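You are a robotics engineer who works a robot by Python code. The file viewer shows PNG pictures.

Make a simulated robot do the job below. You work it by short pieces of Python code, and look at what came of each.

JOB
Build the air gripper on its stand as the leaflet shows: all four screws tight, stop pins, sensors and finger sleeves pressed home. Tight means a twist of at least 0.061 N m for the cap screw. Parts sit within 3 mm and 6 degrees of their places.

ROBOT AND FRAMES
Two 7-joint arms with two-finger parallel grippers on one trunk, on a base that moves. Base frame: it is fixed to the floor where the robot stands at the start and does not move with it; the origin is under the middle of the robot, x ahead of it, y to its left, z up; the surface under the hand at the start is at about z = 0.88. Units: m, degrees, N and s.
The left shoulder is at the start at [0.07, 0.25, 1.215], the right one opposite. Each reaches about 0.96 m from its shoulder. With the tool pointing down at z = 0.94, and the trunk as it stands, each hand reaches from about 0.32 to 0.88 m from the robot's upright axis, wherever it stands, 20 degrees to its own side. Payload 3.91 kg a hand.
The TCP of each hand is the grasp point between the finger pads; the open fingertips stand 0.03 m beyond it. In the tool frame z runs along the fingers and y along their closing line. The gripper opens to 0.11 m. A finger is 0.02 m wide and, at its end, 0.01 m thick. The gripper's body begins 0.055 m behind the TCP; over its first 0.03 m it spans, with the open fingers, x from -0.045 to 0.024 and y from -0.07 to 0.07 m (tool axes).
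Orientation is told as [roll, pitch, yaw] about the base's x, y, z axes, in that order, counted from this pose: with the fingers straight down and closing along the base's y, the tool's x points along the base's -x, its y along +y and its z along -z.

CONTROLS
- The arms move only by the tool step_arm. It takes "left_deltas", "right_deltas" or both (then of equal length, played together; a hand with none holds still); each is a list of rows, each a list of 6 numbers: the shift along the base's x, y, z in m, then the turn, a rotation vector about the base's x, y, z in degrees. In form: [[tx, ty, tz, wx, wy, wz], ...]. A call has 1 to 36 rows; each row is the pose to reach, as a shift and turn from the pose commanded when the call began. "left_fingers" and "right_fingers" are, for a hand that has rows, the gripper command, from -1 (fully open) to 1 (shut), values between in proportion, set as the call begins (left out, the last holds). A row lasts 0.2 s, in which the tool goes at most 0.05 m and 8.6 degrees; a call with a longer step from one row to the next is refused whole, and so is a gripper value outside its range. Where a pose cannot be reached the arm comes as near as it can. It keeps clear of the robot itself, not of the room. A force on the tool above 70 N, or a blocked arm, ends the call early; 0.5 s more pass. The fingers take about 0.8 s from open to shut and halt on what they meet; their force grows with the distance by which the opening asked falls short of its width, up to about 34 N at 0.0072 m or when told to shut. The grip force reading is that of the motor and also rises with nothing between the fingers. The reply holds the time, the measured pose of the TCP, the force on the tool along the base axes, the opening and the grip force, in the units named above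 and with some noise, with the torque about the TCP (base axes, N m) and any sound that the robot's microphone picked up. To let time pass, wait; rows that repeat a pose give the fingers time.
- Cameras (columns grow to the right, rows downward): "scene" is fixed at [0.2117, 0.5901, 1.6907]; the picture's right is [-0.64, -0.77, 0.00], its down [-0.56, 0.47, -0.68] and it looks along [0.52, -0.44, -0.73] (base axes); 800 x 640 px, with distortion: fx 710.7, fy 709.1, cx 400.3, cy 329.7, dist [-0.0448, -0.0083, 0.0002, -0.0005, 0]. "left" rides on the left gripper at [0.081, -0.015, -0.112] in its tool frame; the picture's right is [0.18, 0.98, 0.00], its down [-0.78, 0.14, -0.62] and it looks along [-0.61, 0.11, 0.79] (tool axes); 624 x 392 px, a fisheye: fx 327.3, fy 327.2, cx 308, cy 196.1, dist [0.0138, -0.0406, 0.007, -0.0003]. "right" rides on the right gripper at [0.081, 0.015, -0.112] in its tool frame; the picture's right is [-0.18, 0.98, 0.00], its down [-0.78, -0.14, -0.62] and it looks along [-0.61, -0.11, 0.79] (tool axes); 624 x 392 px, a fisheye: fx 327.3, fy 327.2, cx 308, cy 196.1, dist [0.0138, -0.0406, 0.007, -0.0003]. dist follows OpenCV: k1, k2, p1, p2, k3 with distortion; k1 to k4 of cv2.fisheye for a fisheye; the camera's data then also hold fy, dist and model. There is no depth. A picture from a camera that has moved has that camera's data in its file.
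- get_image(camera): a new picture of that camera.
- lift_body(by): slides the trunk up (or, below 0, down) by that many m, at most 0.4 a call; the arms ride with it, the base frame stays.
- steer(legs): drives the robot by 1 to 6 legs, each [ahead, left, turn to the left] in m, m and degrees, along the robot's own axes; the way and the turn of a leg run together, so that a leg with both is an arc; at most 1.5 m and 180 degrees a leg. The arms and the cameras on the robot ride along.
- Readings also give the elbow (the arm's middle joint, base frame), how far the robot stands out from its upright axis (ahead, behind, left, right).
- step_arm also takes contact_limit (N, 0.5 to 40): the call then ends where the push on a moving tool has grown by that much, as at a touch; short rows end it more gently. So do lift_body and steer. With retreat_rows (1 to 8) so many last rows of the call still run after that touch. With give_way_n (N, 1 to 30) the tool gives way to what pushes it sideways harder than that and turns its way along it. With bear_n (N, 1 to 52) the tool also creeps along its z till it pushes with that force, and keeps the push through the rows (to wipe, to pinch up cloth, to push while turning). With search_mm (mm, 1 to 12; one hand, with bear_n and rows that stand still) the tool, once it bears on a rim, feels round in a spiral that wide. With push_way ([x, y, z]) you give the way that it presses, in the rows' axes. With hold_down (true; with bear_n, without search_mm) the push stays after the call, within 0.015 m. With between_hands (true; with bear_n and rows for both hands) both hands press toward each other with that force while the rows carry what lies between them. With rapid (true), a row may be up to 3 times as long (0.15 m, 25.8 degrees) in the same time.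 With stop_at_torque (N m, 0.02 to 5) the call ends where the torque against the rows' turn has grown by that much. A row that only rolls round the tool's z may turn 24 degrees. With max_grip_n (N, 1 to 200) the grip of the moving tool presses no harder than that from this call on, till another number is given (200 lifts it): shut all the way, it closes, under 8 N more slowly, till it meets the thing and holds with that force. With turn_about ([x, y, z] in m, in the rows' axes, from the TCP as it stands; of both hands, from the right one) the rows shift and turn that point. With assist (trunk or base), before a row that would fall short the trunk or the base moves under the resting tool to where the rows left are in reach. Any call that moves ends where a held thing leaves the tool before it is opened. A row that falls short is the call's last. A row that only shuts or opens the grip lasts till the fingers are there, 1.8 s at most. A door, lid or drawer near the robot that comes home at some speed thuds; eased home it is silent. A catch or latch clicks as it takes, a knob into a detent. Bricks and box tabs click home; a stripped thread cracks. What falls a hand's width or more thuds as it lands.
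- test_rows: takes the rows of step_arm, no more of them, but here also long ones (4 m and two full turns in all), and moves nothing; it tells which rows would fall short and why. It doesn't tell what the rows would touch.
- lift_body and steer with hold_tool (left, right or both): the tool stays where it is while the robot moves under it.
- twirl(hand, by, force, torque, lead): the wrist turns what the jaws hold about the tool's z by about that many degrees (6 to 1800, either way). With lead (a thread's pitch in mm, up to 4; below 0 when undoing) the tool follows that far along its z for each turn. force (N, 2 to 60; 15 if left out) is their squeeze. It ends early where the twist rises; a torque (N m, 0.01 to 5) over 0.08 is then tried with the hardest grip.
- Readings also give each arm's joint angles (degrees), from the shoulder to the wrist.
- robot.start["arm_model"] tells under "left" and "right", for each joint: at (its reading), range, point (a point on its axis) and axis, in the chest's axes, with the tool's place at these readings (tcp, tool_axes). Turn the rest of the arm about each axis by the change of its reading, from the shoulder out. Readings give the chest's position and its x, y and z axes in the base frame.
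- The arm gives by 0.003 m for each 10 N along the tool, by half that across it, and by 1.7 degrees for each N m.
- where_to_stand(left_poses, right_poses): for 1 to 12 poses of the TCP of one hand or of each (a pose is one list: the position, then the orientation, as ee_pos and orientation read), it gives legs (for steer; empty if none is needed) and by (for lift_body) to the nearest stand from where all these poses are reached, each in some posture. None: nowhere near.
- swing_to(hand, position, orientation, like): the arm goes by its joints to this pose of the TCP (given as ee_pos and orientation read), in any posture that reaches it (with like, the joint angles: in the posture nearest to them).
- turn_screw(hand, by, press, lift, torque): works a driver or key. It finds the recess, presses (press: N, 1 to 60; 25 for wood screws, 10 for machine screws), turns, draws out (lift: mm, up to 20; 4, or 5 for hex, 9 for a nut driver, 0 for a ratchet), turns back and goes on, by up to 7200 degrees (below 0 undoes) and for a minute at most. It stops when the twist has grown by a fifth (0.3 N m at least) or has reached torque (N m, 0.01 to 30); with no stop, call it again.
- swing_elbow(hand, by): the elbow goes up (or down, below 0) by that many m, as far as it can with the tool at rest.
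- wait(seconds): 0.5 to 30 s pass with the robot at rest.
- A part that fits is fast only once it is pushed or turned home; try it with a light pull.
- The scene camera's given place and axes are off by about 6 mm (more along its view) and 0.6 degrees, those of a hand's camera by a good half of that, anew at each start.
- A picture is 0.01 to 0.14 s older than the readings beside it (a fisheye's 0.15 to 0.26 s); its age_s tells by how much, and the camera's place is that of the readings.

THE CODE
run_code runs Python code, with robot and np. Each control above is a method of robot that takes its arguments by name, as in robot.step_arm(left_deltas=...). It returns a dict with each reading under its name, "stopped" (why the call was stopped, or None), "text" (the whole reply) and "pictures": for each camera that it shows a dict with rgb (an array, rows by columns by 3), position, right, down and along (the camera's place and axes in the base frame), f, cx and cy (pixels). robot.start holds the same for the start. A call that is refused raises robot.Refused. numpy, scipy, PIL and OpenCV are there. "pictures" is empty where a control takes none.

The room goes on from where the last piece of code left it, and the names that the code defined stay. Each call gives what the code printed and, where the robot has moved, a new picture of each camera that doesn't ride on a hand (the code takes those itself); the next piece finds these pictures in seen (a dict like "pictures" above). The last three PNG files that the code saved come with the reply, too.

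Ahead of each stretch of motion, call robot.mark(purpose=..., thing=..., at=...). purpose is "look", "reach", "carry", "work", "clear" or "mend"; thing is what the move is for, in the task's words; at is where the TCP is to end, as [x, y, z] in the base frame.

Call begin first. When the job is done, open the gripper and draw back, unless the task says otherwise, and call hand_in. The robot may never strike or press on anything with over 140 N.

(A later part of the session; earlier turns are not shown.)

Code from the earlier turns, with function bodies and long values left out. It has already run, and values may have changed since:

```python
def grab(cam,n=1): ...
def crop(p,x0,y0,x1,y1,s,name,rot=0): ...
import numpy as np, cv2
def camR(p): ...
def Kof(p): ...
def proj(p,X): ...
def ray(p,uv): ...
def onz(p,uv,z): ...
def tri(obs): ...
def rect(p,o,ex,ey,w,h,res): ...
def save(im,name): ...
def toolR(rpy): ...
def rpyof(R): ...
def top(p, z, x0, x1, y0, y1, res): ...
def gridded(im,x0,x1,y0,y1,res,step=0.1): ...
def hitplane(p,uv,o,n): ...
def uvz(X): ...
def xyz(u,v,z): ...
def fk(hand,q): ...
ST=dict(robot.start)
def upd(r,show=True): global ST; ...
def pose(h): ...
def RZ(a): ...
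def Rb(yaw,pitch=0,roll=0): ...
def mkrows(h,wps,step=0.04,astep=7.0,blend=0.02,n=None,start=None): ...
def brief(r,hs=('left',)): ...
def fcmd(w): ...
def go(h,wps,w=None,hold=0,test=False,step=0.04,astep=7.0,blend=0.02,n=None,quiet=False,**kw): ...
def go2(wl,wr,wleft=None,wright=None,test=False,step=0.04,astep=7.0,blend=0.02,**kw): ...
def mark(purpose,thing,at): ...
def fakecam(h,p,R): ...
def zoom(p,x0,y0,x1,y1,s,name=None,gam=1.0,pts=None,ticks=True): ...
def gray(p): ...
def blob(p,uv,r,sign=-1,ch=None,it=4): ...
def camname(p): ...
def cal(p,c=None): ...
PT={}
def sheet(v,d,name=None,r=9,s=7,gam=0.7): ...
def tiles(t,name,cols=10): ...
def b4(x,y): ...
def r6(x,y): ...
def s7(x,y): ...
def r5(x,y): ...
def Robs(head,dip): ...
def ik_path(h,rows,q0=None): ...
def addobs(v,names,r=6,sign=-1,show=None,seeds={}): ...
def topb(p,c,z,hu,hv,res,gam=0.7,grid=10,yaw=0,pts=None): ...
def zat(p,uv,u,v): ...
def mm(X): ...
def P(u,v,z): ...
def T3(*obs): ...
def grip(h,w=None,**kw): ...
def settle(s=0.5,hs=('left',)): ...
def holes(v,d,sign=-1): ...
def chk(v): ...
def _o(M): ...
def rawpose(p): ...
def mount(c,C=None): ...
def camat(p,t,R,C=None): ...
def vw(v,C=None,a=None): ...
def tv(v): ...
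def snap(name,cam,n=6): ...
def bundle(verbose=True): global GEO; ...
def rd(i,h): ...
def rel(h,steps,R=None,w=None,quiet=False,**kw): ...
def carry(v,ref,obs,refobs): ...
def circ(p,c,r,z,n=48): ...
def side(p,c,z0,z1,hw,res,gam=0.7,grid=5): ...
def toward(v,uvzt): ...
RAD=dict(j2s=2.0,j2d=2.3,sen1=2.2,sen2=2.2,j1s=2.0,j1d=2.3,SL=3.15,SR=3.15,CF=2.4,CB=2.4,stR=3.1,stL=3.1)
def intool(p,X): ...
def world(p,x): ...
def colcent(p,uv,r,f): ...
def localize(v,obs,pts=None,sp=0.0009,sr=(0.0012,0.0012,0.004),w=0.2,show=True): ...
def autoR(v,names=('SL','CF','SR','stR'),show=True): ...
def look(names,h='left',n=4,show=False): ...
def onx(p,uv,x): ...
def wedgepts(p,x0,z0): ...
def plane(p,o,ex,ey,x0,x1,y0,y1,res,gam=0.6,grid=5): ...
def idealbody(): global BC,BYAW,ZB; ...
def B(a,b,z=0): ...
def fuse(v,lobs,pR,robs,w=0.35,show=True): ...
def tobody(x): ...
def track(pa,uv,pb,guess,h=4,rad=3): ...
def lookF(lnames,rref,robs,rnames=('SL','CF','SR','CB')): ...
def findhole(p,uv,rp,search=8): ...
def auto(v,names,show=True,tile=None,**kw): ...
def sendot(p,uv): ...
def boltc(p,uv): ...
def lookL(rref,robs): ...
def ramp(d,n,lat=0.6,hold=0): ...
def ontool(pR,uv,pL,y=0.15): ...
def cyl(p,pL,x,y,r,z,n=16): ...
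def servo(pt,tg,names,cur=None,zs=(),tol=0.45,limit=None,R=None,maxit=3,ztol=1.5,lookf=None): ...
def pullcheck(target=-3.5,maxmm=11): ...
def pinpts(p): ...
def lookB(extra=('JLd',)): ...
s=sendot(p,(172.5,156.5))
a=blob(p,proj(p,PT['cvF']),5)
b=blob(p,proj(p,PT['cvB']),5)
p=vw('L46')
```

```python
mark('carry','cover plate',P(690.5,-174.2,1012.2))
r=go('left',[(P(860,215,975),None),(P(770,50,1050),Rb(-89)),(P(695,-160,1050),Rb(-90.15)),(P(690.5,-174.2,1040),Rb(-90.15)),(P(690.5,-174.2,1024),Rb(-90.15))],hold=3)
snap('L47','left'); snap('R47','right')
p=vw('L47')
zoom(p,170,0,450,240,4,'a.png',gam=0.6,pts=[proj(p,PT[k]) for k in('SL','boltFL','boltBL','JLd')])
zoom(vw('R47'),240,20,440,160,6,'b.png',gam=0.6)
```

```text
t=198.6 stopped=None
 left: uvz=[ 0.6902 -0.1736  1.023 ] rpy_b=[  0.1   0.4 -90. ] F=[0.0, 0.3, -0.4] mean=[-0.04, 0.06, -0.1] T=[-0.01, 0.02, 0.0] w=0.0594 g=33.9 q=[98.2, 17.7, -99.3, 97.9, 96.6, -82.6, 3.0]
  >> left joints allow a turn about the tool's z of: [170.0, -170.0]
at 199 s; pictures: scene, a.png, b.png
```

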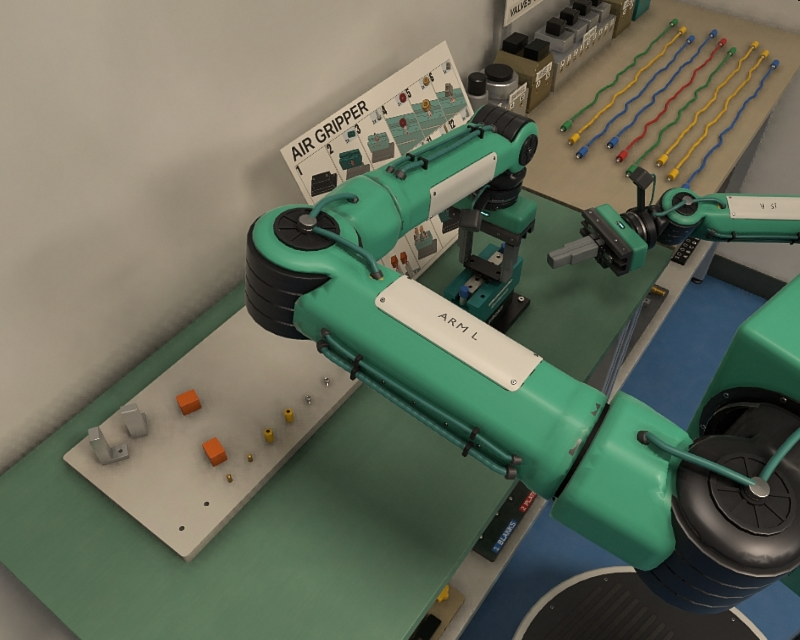

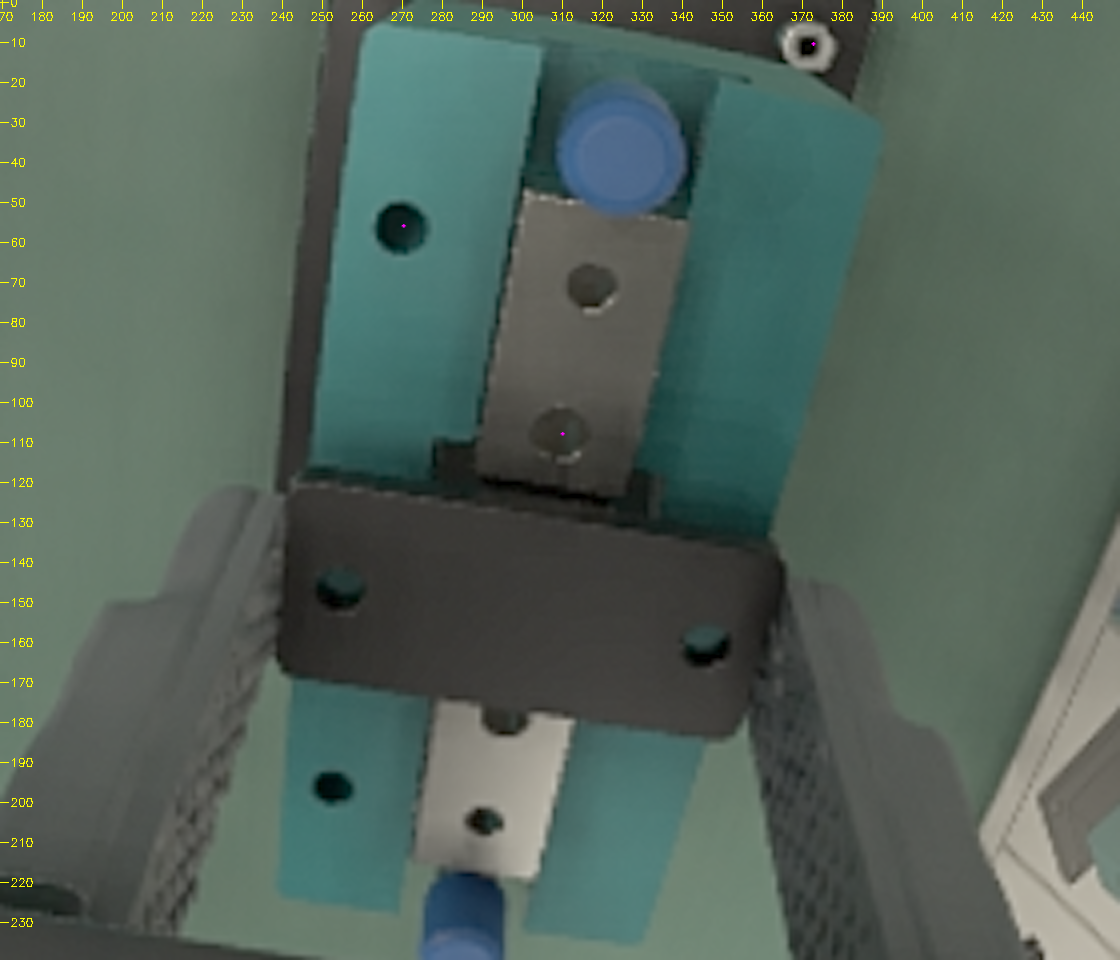

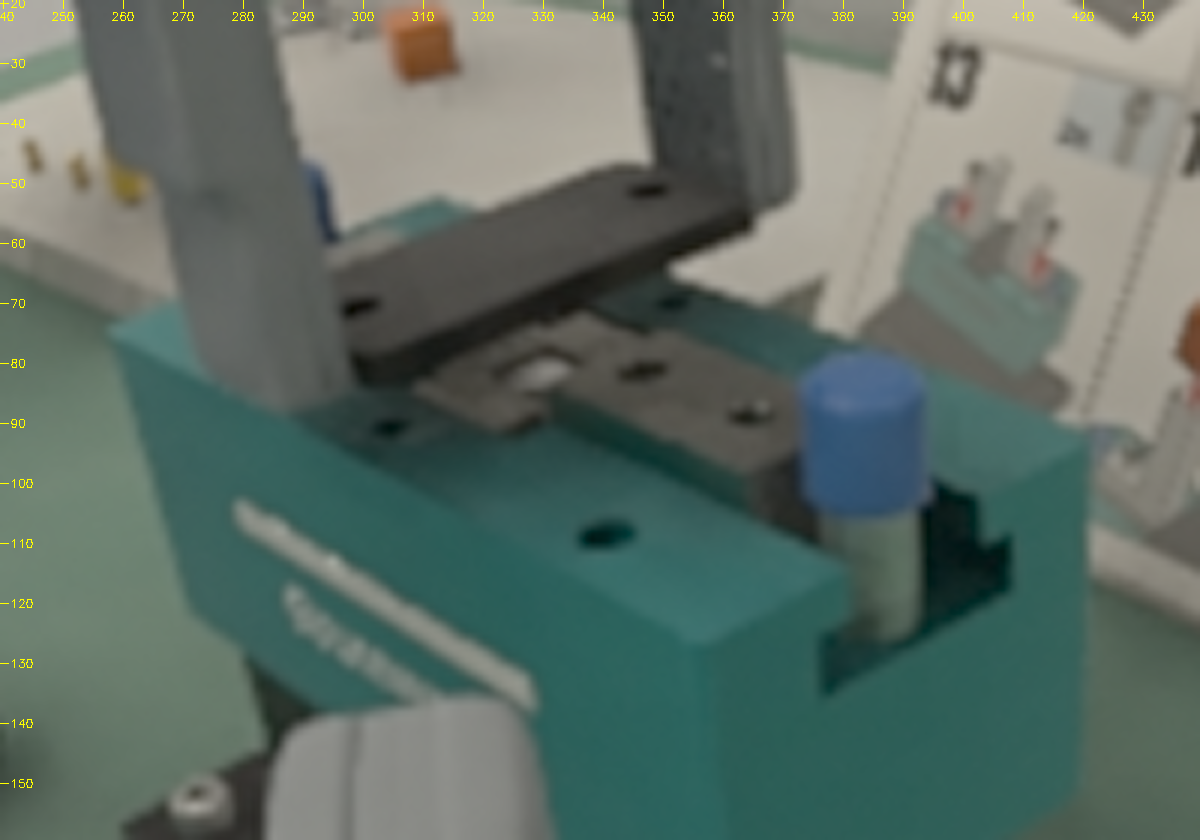

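```python
p=vw('L47')
lo={'SL':blob(p,(269.8,56.6),6),'SR':blob(p,(252.8,196.3),4.5),'JRs':blob(p,(290.4,204.7),3.7),'boltBL':boltc(p,(371.5,11))}
print(lo)
localize('L47',lo)
autoR('R47',('SL','CF','SR','CB') if False else ('CF','SR','CB'))
p=vw('L47'); pR=vw('R47')
hF=blob(p,(254.5,146.5),5.5); hB=blob(p,(346,161),5.5)
rF=blob(pR,(299.3,70.6),3); rB=blob(pR,(347.6,51),3)
print(hF,hB,rF,rB)
zoom(p,235,125,375,185,9,'a.png',gam=0.45,pts=[hF,hB])
zoom(pR,280,35,380,100,12,'b.png',gam=0.45,pts=[rF,rB,proj(pR,PT['CF']),proj(pR,PT['CB'])])
for l,r_ in((hF,rF),(hB,rB)):
    X=T3(('L47',l),('R47',r_)); print(X)
print(mm(onz(p,(317.3,71),0.9857)), mm(onz(p,(309.3,108.3),0.9857)))
```

```text
{'SL': array([268.522 ,  55.7748]), 'SR': array([252.6031, 196.3166]), 'JRs': array([289.9299, 204.9036]), 'boltBL': array([371.4837,  11.1721])}
L47 adj [0.4 0.1 0.3] [ 0.11  0.02 -0.42] res {'SL': [0.35, 0.49], 'SR': [-0.31, -0.03], 'JRs': [-0.06, -0.05], 'boltBL': [0.02, -0.98]} tcp [ 690.3 -173.2 1023. ] rpy [ -0.01   0.5  -90.25]
R47 adj [-1.4  0.1 -0.4] [0.01 0.   0.01] res {'CF': [-0.04, -0.17], 'SR': [0.0, 0.18]} tcp [ 606.3 -275.3  990.7] rpy [  -0.43   84.27 -123.14]
[252.8894 148.9537] [346.0321 163.283 ] [299.2993  70.7881] [347.8615  51.3637]
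(array([ 667.3, -174. ,  997.2]), [[0.0, 0.0], [-0.0, 0.0]])
(array([ 712.6, -173.7,  997.4]), [[-0.6, -0.6], [0.5, -0.3]])
[ 691.3 -134.4  985.7] [ 691.  -153.5  985.7]
at 199 s; pictures: a.png, b.png
```

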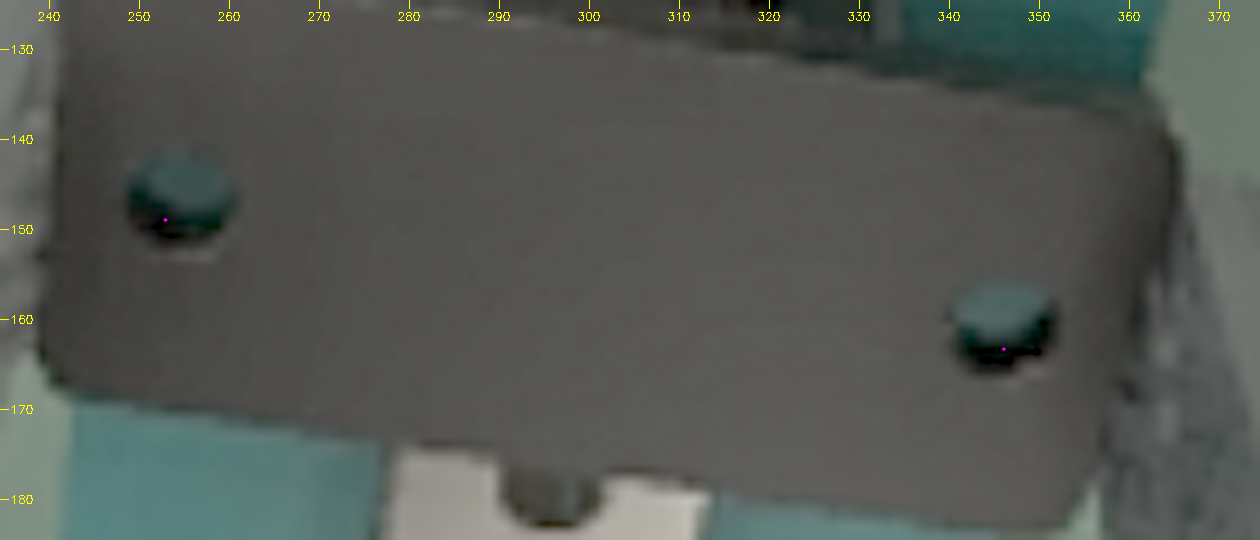

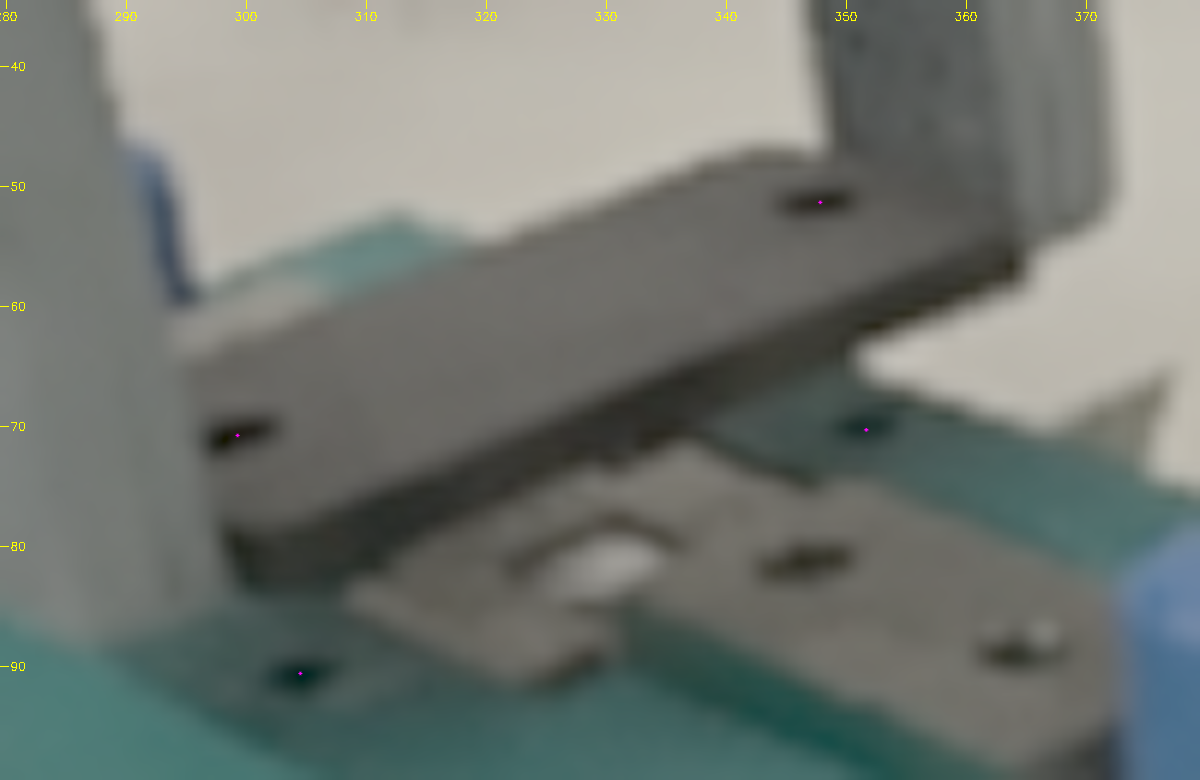

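```python
from scipy import ndimage as ndi, optimize as opt
def projN(p,X):
    return np.array([proj(p,x) for x in X])
def rimfit(p,X0,r,search=1.5,rr=(0.85,1.15),n=40,mask=None,show=False):
    """fit a circle (radius r mm) in the level plane through X0; returns pixel of centre, bench centre, radius"""
    c=mm(X0); res=0.1; H=r*1.6+search+1
    g=np.arange(-H,H+1e-6,res)
    uv0=proj(p,X0); Ju=proj(p,P(c[0]+1,c[1],c[2]))-proj(p,P(c[0]-1,c[1],c[2])); Jv=proj(p,P(c[0],c[1]+1,c[2]))-proj(p,P(c[0],c[1]-1,c[2]))
    Ju/=2;Jv/=2
    im=np.sqrt(p['rgb'].astype(float))
    th=np.linspace(0,2*np.pi,n,endpoint=False)
    if mask is not None: th=th[[mask(np.degrees(t)) for t in th]]
    def samp(du,dv):
        x=uv0[0]+Ju[0]*du+Jv[0]*dv; y=uv0[1]+Ju[1]*du+Jv[1]*dv
        return np.stack([ndi.map_coordinates(im[...,k],[y,x],order=1,mode='nearest') for k in range(3)],-1)
    d=0.9/np.hypot(*Ju)
    def score(a):
        o=samp(a[0]+(a[2]+d)*np.cos(th),a[1]+(a[2]+d)*np.sin(th)); i=samp(a[0]+(a[2]-d)*np.cos(th),a[1]+(a[2]-d)*np.sin(th))
        return -np.mean(np.linalg.norm(o-i,axis=1)**0.6)
    best=min(((score((a,b,r)),a,b) for a in np.arange(-search,search+.01,0.25) for b in np.arange(-search,search+.01,0.25)))
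    s=opt.minimize(lambda a:score(a)+1e3*max(0,a[2]-r*rr[1])+1e3*max(0,r*rr[0]-a[2]),[best[1],best[2],r],method='Nelder-Mead',options=dict(initial_simplex=np.array([best[1],best[2],r])+np.vstack([np.zeros(3),np.eye(3)*0.2]),xatol=0.01,fatol=1e-4))
    a=s.x
    return uv0+Ju*a[0]+Jv*a[1], c+[a[0],a[1],0], a[2]
def rims(v,names,show=True,search=1.5):
    p=vw(v); o={}
    for k in names:
        if k.startswith('bolt'): o[k]=boltc(p,proj(p,PT[k]))
        else: o[k]=rimfit(p,PT[k],RAD[k],search=search)[0]
    localize(v,o,show=show); return o
PT['JLs']=B(0.3,39.7,4.85) if np.abs(B(0.3,39.7,4.85)).max()<5 else P(*B(0.3,39.7,4.85))
print(mm(PT['JLs']),B(0,0,0))
p=vw('L47')
for k in('SL','SR','JRs','JLd','JLs'): print(k,rimfit(p,PT[k],RAD[k]))
for c in((667.8,-173,997),(712.7,-173,997)): print(rimfit(p,P(*c),3.0))
```

```text
[ 690.9 -134.5  985.7] [ 690.462  -174.1837  980.847 ]
SL (array([269.7476,  56.5666]), array([ 668.5234, -132.2896,  980.9   ]), np.float64(3.1074267716168826))
SR (array([252.7569, 196.309 ]), array([ 668.1808, -216.0693,  980.8   ]), np.float64(2.8882060558271547))
JRs (array([290.7875, 204.9112]), array([ 691.135 , -214.4473,  985.7   ]), np.float64(2.556852248077826))
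JLd (array([309.6664, 107.3334]), array([ 691.1135, -152.9916,  985.7   ]), np.float64(3.2236851291715665))
JLs (array([317.0122,  70.9081]), array([ 691.16  , -134.3517,  985.7   ]), np.float64(2.71548055683051))
(array([254.3792, 147.2578]), array([ 667.8656, -173.024 ,  997.    ]), np.float64(2.7370705237180077))
(array([346.2681, 161.0474]), array([ 712.8901, -172.9025,  997.    ]), np.float64(2.7886174067905083))
at 199 s; pictures: none, as the robot has not moved
```

```python
o=rims('L47',('SL','SR','JRs','JLd','boltBL'))
p=vw('L47')
hF=rimfit(p,P(667.8,-173,997),2.8)[0]; hB=rimfit(p,P(712.7,-173,997),2.8)[0]
for l,r_ in((hF,rF),(hB,rB)):
    print(T3(('L47',l),('R47',r_)))
for z in(996,996.5,997,997.5): print(z,mm(onz(p,hF,z/1e3)),mm(onz(p,hB,z/1e3)),mm(onz(vw('R47'),rF,z/1e3)),mm(onz(vw('R47'),rB,z/1e3)))
print(mm(PT['CF']),mm(PT['CB']))
print(tobody(mm(onz(p,rimfit(p,PT['JLs'],2.5)[0],0.9857))))
save(topb(p,(690.46,-174.18),985.7,36,66,0.11,gam=0.6,grid=5),'a.png')
```

```text
L47 adj [0.  0.3 0.8] [ 0.2  -0.05 -0.37] res {'SL': [0.05, -0.01], 'SR': [0.14, -0.06], 'JRs': [-0.37, -0.13], 'JLd': [-0.03, 0.63], 'boltBL': [0.18, -0.43]} tcp [ 689.9 -173.1 1023.5] rpy [  0.06   0.59 -90.19]
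(array([ 667.5, -173.2,  996.9]), [[0.2, 0.1], [-0.2, 0.1]])
(array([ 712.6, -173. ,  997. ]), [[0.0, 0.0], [-0.0, 0.0]])
996 [ 667.3 -173.7  996. ] [ 712.9 -173.6  996. ] [ 668.7 -171.3  996. ] [ 714.3 -170.8  996. ]
996.5 [ 667.4 -173.4  996.5] [ 712.7 -173.3  996.5] [ 668.1 -172.4  996.5] [ 713.5 -171.9  996.5]
997 [ 667.4 -173.1  997. ] [ 712.6 -173.   997. ] [ 667.5 -173.6  997. ] [ 712.6 -173.   997. ]
997.5 [ 667.5 -172.8  997.5] [ 712.5 -172.7  997.5] [ 666.9 -174.7  997.5] [ 711.7 -174.1  997.5]
[ 668.  -174.1  980.9] [ 712.9 -174.3  980.9]
[ 0.23 39.88  4.85]
at 199 s; pictures: a.png
```

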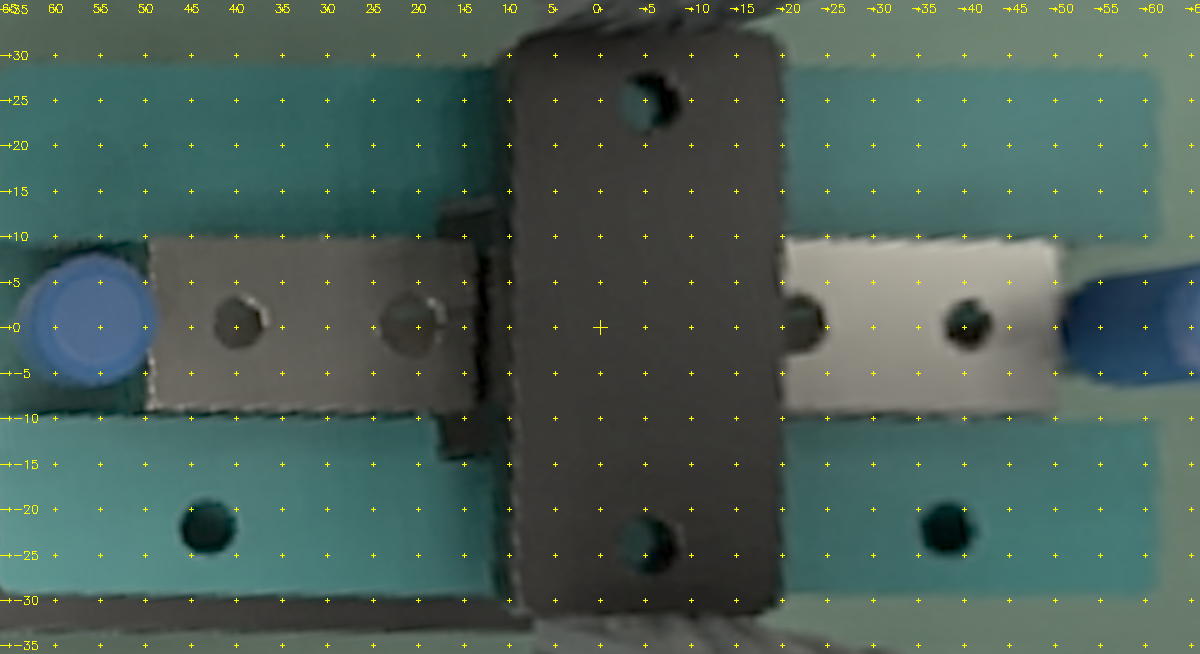

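```python
p=vw('L47')
tF=intool(p,P(667.5,-173.15,997)); tB=intool(p,P(712.6,-173.0,997)); print(tF,tB)
print(mm(world(p,tF)) if np.abs(world(p,tF)).max()<5 else world(p,tF))
NV=[200]
def lookC(names=('SL','SR','JRs','JLs','boltBL')):
    NV[0]+=1; v='L%d'%NV[0]; snap(v,'left'); rims(v,names); p=vw(v)
    out=[]
    for t in(tF,tB):
        X=world(p,t); X=X if np.abs(X).max()<5 else P(*X)
        uv=rimfit(p,X,2.8,search=1.0)[0]; out.append(mm(onz(p,uv,X[2])))
    print('holes',np.round(out,2).tolist(),'err',np.round(out[0]-mm(PT['CF']),2),np.round(out[1]-mm(PT['CB']),2))
    return v,out
PT['JLs']=P(*B(0.25,39.85,4.85))
r=rel('left',ramp((0.45,-1.2,-6.0),3,hold=3),R=Rb(-90.55))
v,out=lookC()
```

```text
[ -0.43 -22.38  26.51] [-0.13 22.72 26.56]
[ 667.5 -173.1  997. ]
t=199.9 stopped=None
 left: uvz=[ 0.6907 -0.174   1.0172] rpy_b=[ -0.1   0.  -90.5] F=[-0.3, 0.1, 0.7] mean=[-0.51, -0.24, 1.06] T=[0.06, -0.03, 0.02] w=0.0594 g=34.3 q=[98.2, 17.7, -100.1, 97.9, 96.7, -81.2, 2.2]
  >> left joints allow a turn about the tool's z of: [170.0, -170.0]
L201 adj [-1.   0.3  0.6] [ 0.15 -0.05 -0.21] res {'SL': [0.05, 0.04], 'SR': [-0.02, -0.11], 'JRs': [-0.1, -0.01], 'JLs': [-0.08, 0.22], 'boltBL': [0.2, -0.33]} tcp [ 690.4 -173.2 1017.4] rpy [ -0.07   0.11 -90.67]
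holes [[668.0, -173.2, 991.0], [713.0, -173.5, 990.9]] err [ 0.   0.9 10.1] [ 0.1  0.8 10. ]
at 200 s; pictures: scene
```

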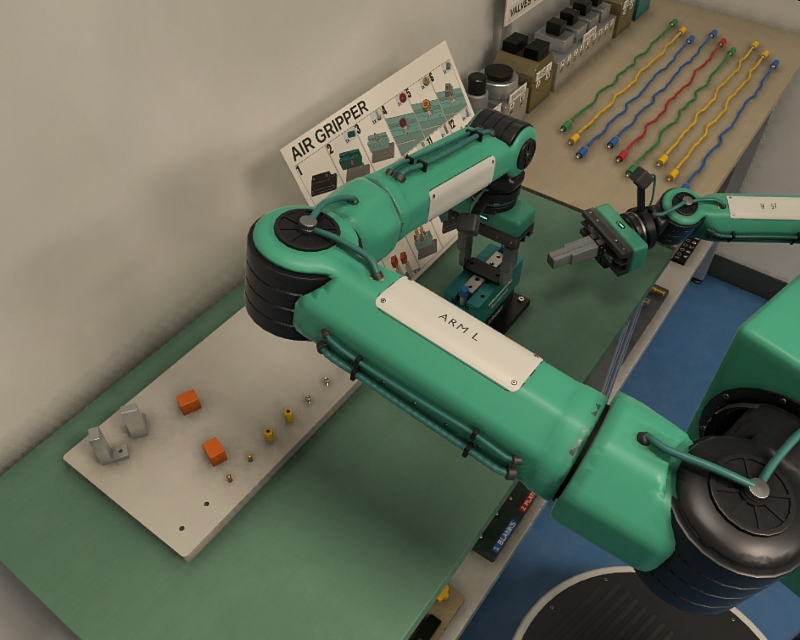

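```python
r=rel('left',[(0,-1.0,0.2),(0,-1.0,0),(0,-1.0,-1.5),(0,-1.0,-1.5),(0,-1.0,-1.5)])
v,out=lookC()
snap('R48','right')
zoom(vw('R48'),270,45,390,115,10,'b.png',gam=0.5)
```

```text
t=201.0 stopped=None
 left: uvz=[ 0.6919 -0.1758  1.017 ] rpy_b=[  0.   -0.3 -90.5] F=[0.5, 0.5, 4.7] mean=[0.85, -0.2, 3.91] T=[-0.08, -0.03, 0.05] w=0.0594 g=33.5 q=[98.1, 17.7, -100.1, 97.7, 96.6, -81.1, 2.2]
  >> left joints allow a turn about the tool's z of: [170.0, -170.0]
L202 adj [-0.8  0.3  0.7] [ 0.13 -0.03 -0.2 ] res {'SL': [-0.03, 0.09], 'SR': [0.08, -0.17], 'JRs': [-0.24, 0.06], 'JLs': [0.04, 0.13], 'boltBL': [0.15, -0.31]} tcp [ 691.1 -174.4 1017.3] rpy [  0.03  -0.14 -90.61]
holes [[668.8, -174.5, 990.8], [713.8, -174.8, 990.8]] err [ 0.8 -0.4  9.9] [ 0.9 -0.5  9.9]
at 201 s; pictures: scene, b.png
```

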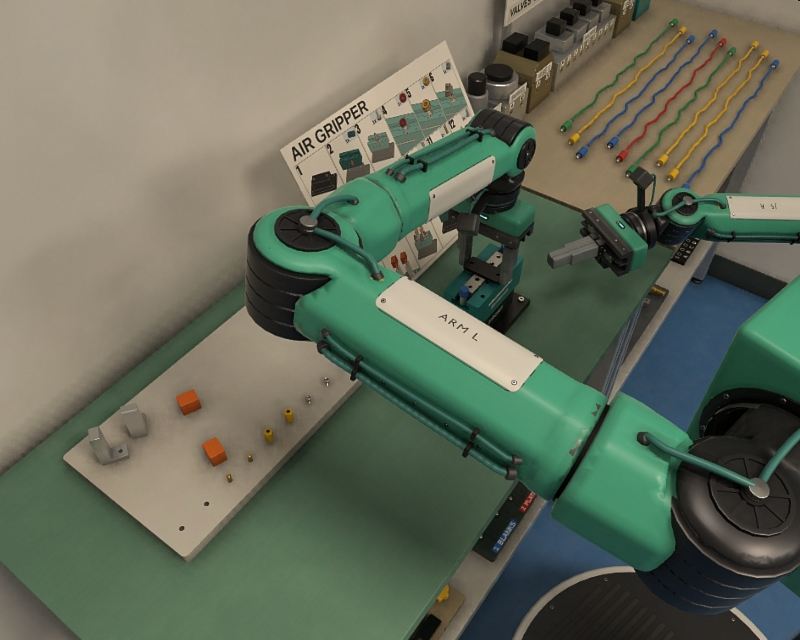

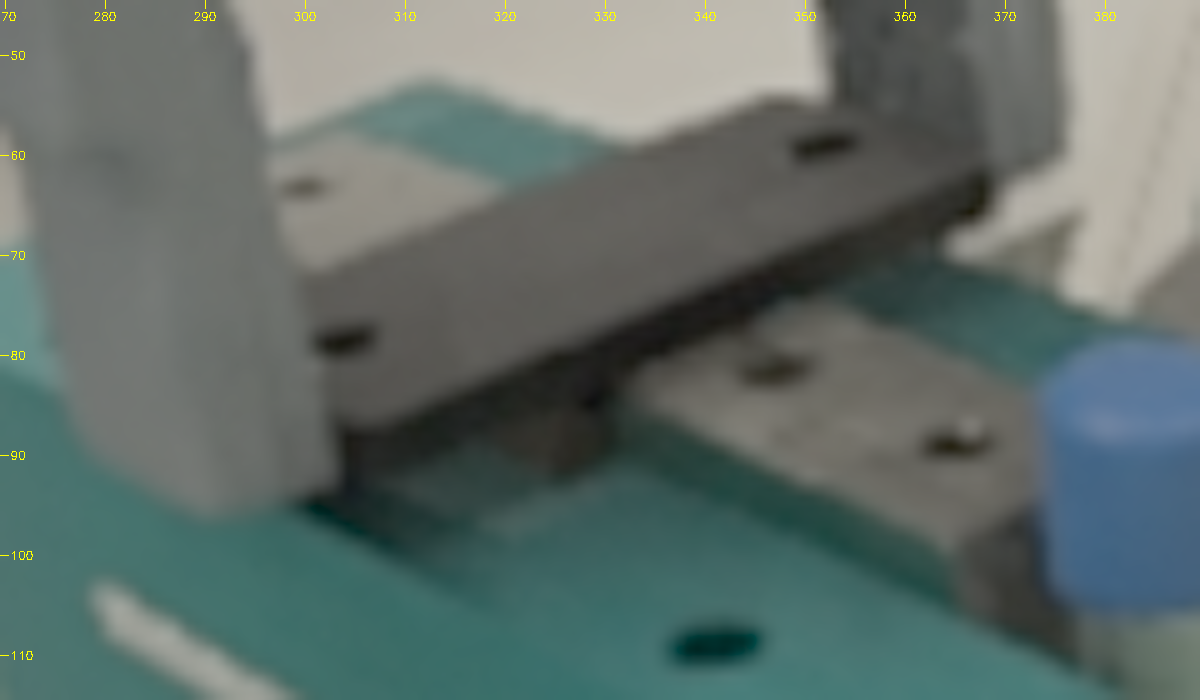

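```python
p=vw('L202')
a=topb(p,(690.46,-174.18),985.7,34,26,0.08,gam=0.5,grid=5)
b=topb(p,(690.46,-174.18),990.8,34,26,0.08,gam=0.5,grid=5)
tiles([a,b],'a.png',cols=2)
t=[]
for n in('L124','L128','L42','L43','L129'):
    try: print(n,np.round(mm(vw(n)['position'])))
    except Exception as e: print(n,e)
a=topb(vw('R45'),(690.46,-174.18),985.7,20,30,0.06,gam=0.6,grid=5)
b=topb(vw('R48'),(690.46,-174.18),985.7,20,30,0.06,gam=0.6,grid=5)
tiles([a,b],'b.png',cols=1)
```

```text
L124 [ 679. -150. 1138.]
L128 [ 679. -152. 1125.]
L42 [ 784.  434. 1079.]
L43 [ 678.  -36. 1151.]
L129 [ 680.  -34. 1138.]
at 201 s; pictures: a.png, b.png
```

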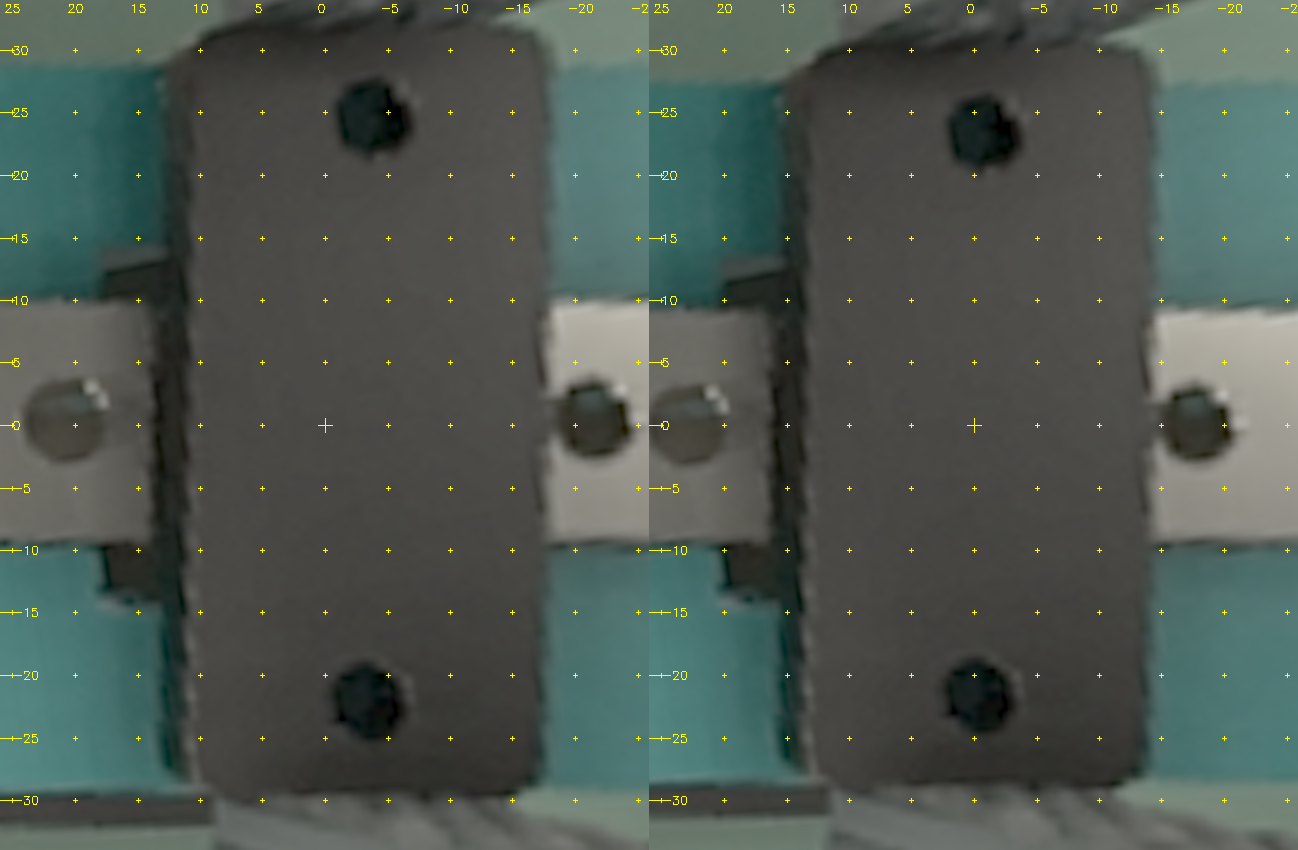

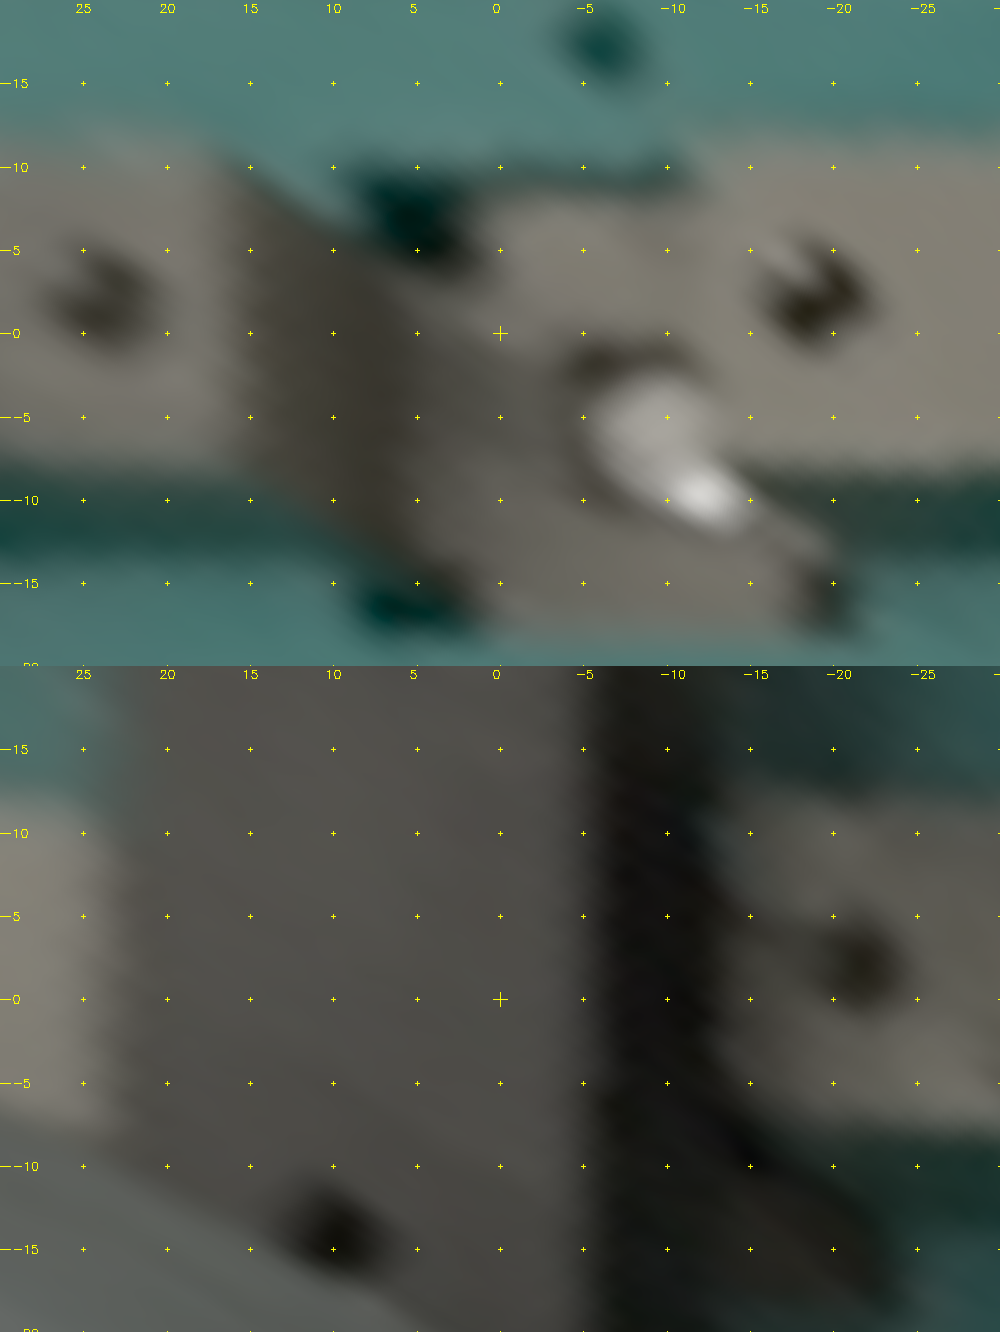

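```python
r=rel('left',[(-0.5,0.25,0),(-0.85,0.5,0),(-0.85,0.7,0),(-0.85,0.7,0),(-0.85,0.7,0)])
v,out=lookC()
```

```text
t=202.1 stopped=None
 left: uvz=[ 0.6906 -0.1743  1.015 ] rpy_b=[ -0.1  -0.3 -90.5] F=[1.3, -0.1, 0.2] mean=[0.25, -0.13, -0.19] T=[0.01, -0.02, 0.04] w=0.0594 g=33.7 q=[98.0, 17.8, -100.2, 97.9, 96.5, -81.1, 2.3]
  >> left joints allow a turn about the tool's z of: [170.0, -170.0]
L203 adj [-0.1  0.2  0.5] [ 0.22 -0.09 -0.33] res {'SL': [0.06, -0.19], 'SR': [0.11, -0.1], 'JRs': [-0.15, -0.02], 'JLs': [-0.18, 1.64], 'boltBL': [0.28, -0.3]} tcp [ 690.2 -173.5 1014.9] rpy [ -0.08   0.14 -90.7 ]
holes [[667.8, -173.4, 988.5], [712.8, -173.8, 988.4]] err [-0.2  0.7  7.6] [-0.1  0.5  7.5]
at 202 s; pictures: scene
```

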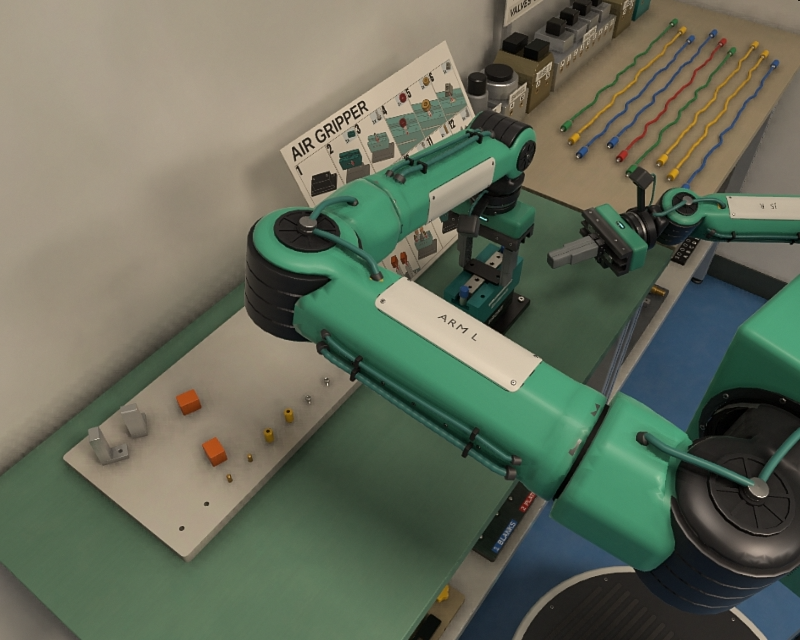

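```python
v,out=lookC(('SL','SR','boltBL'))
p=vw(v)
for k in('JLs','JLd','JRs','JRd'): print(k,np.round(tobody(rimfit(p,PT[k],RAD[k],search=2)[1]),2))
snap('R49','right'); autoR('R49',('SR',)); pR=vw('R49')
for t in out:
    uv=blob(pR,proj(pR,P(*t)),3); print(uv-proj(pR,P(*t)), mm(onz(pR,uv,t[2]/1e3)))
```

```text
L204 adj [0.  0.6 0.7] [ 0.09 -0.06 -0.25] res {'SL': [-0.06, 0.2], 'SR': [-0.1, -0.14], 'boltBL': [0.28, -0.14]} tcp [ 690.3 -173.2 1015.1] rpy [ -0.1    0.02 -90.63]
holes [[667.9, -173.2, 988.6], [712.9, -173.5, 988.5]] err [-0.1  0.9  7.7] [0.  0.8 7.6]
JLs [ 0.21 40.86  4.85]
JLd [ 0.18 21.87  4.85]
JRs [  0.5  -40.26   4.85]
JRd [  0.54 -21.11   4.85]
R49 adj [-1.3  0.3 -0.8] [-0.    0.    0.02] res {'SR': [-0.03, 0.03]} tcp [ 606.4 -275.1  990.5] rpy [  -0.43   84.26 -123.14]
[0.3945 0.3803] [ 667.7 -174.   988.6]
[-0.2067  0.2525] [ 712.4 -173.8  988.5]
at 202 s; pictures: none, as the robot has not moved
```

```python
r=rel('left',[(0,-0.6,-0.6),(0,-0.7,-1.4),(0,-0.7,-2.1),(0,-0.7,-2.1),(0,-0.7,-2.1)])
v,out=lookC(('SL','SR','boltBL'))
p=vw(v)
for k in('JLs','JLd','JRs'): print(k,np.round(tobody(rimfit(p,PT[k],RAD[k],search=2)[1]),2))
snap('R49','right'); autoR('R49',('SR',)); pR=vw('R49')
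for t in out:
    uv=blob(pR,proj(pR,P(*t)),3); print(uv-proj(pR,P(*t)), mm(onz(pR,uv,t[2]/1e3)))
```

```text
t=203.2 stopped=None
 left: uvz=[ 0.6915 -0.1754  1.0125] rpy_b=[ -0.1  -0.2 -90.5] F=[0.4, -0.1, 0.0] mean=[-0.33, 0.39, 0.27] T=[0.03, 0.0, -0.01] w=0.0594 g=34.1 q=[97.9, 17.5, -100.2, 97.7, 96.4, -81.0, 2.3]
  >> left joints allow a turn about the tool's z of: [170.0, -170.0]
L205 adj [-0.4  1.   0.9] [ 0.12 -0.08 -0.22] res {'SL': [-0.11, 0.2], 'SR': [-0.09, -0.16], 'boltBL': [0.38, -0.14]} tcp [ 690.1 -174.6 1013.4] rpy [ -0.1   -0.01 -90.59]
holes [[667.8, -174.7, 987.0], [712.8, -175.0, 986.8]] err [-0.2 -0.6  6.1] [-0.1 -0.7  5.9]
JLs [ 0.1  40.91  4.85]
JLd [ 0.13 21.86  4.85]
JRs [  0.46 -40.86   4.85]
R49 adj [-1.3  0.4 -0.6] [-0.    0.    0.02] res {'SR': [-0.03, 0.02]} tcp [ 606.3 -275.   990.5] rpy [  -0.37   84.26 -123.07]
[0.1563 0.4782] [ 667.4 -175.5  987. ]
[-0.2216  0.2437] [ 712.4 -175.3  986.8]
at 203 s; pictures: scene
```

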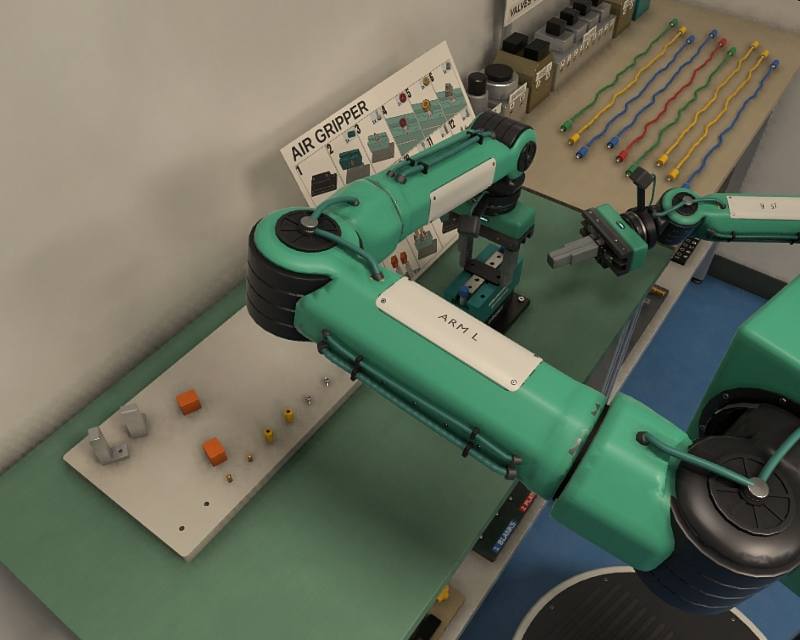

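```python
r=rel('left',[(0.1,0.35,-0.4),(0.1,0.35,-0.9),(0.1,0.35,-1.3),(0.1,0.35,-1.3),(0.1,0.35,-1.3)])
v,out=lookC(('SL','SR','boltBL'))
p=vw(v)
snap('R49','right'); autoR('R49',('SR',)); pR=vw('R49')
for t in out:
    uv=blob(pR,proj(pR,P(*t)),3); print(uv-proj(pR,P(*t)), mm(onz(pR,uv,t[2]/1e3)))
zoom(p,235,125,375,185,9,'a.png',gam=0.35)
```

```text
t=204.3 stopped=None
 left: uvz=[ 0.6906 -0.1748  1.0119] rpy_b=[ -0.1  -0.3 -90.5] F=[0.1, -0.3, 0.6] mean=[0.31, -0.04, 0.08] T=[0.0, -0.01, -0.01] w=0.0594 g=33.7 q=[97.8, 17.6, -100.3, 97.8, 96.3, -80.9, 2.4]
  >> left joints allow a turn about the tool's z of: [170.0, -170.0]
L206 adj [0.3 0.7 0.8] [ 0.11 -0.07 -0.23] res {'SL': [-0.07, 0.2], 'SR': [-0.09, -0.15], 'boltBL': [0.31, -0.15]} tcp [ 689.9 -174.3 1012.5] rpy [ -0.11  -0.03 -90.57]
holes [[667.5, -174.3, 986.1], [712.5, -174.6, 985.9]] err [-0.5 -0.2  5.2] [-0.4 -0.3  5. ]
R49 adj [-1.3  0.4 -0.6] [-0.    0.    0.02] res {'SR': [-0.03, 0.02]} tcp [ 606.3 -275.   990.6] rpy [  -0.45   84.26 -123.15]
[0.1844 0.3959] [ 667.2 -175.   986.1]
[-0.4351  0.1839] [ 712.  -174.6  985.9]
at 204 s; pictures: scene, a.png
```

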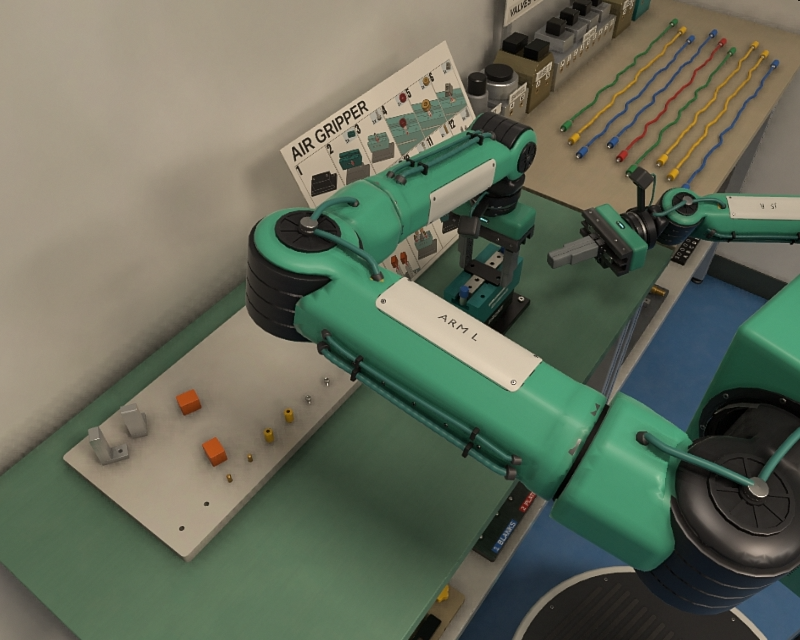

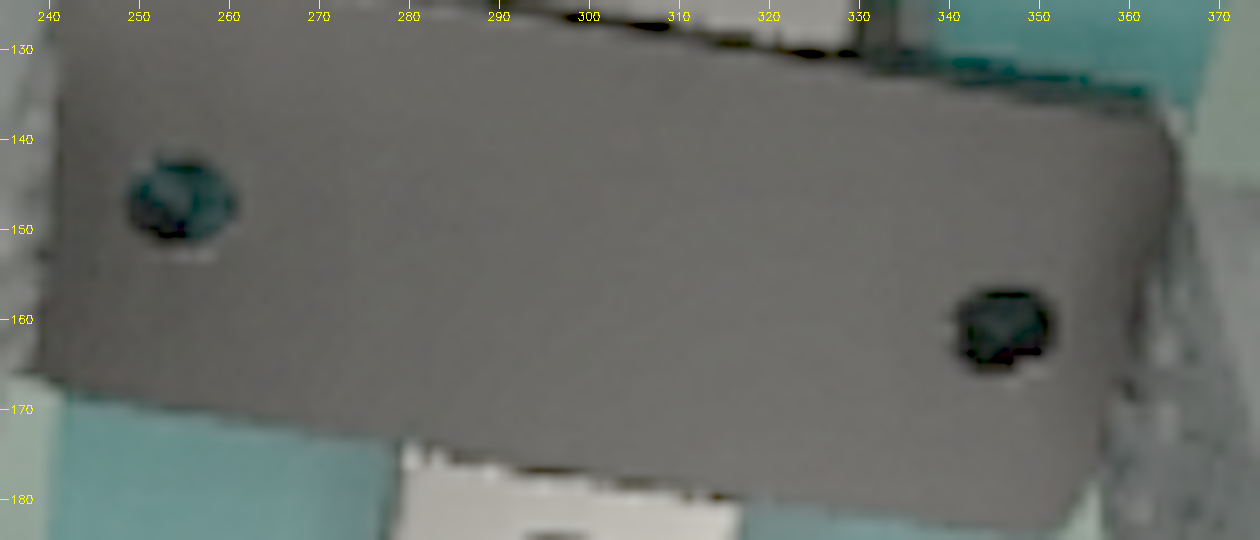

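```python
r=rel('left',[(0.45,0.1,-0.2),(0.45,0.1,-0.7),(0.45,0.1,-0.7),(0.45,0.1,-0.7)])
v,out=lookC(('SL','SR','boltBL'))
p=vw(v)
snap('R49','right'); autoR('R49',('SR',)); pR=vw('R49')
for t in out:
    uv=blob(pR,proj(pR,P(*t)),3); print(uv-proj(pR,P(*t)), mm(onz(pR,uv,t[2]/1e3)))
```

```text
t=205.2 stopped=None
 left: uvz=[ 0.6913 -0.1758  1.012 ] rpy_b=[  0.   -0.2 -90.5] F=[-0.7, -1.0, 2.5] mean=[-1.17, -0.43, 1.9] T=[0.05, -0.09, 0.0] w=0.0594 g=34.1 q=[97.8, 17.6, -100.3, 97.7, 96.2, -80.9, 2.3]
  >> left joints allow a turn about the tool's z of: [170.0, -170.0]
L207 adj [-0.1  0.9  1.5] [ 0.12 -0.04 -0.15] res {'SL': [0.01, 0.25], 'SR': [-0.15, -0.1], 'boltBL': [0.21, -0.28]} tcp [ 690.6 -174.2 1012.5] rpy [ -0.02   0.06 -90.58]
holes [[668.2, -174.2, 986.0], [713.3, -174.5, 986.0]] err [ 0.2 -0.1  5.1] [ 0.4 -0.2  5.1]
R49 adj [-1.3  0.4 -0.6] [-0.    0.    0.02] res {'SR': [-0.03, 0.02]} tcp [ 606.3 -275.1  990.5] rpy [  -0.38   84.26 -123.08]
[0.6026 0.4529] [ 668.  -175.3  986. ]
[-0.4913  0.3843] [ 712.5 -174.8  986. ]
at 205 s; pictures: scene
```

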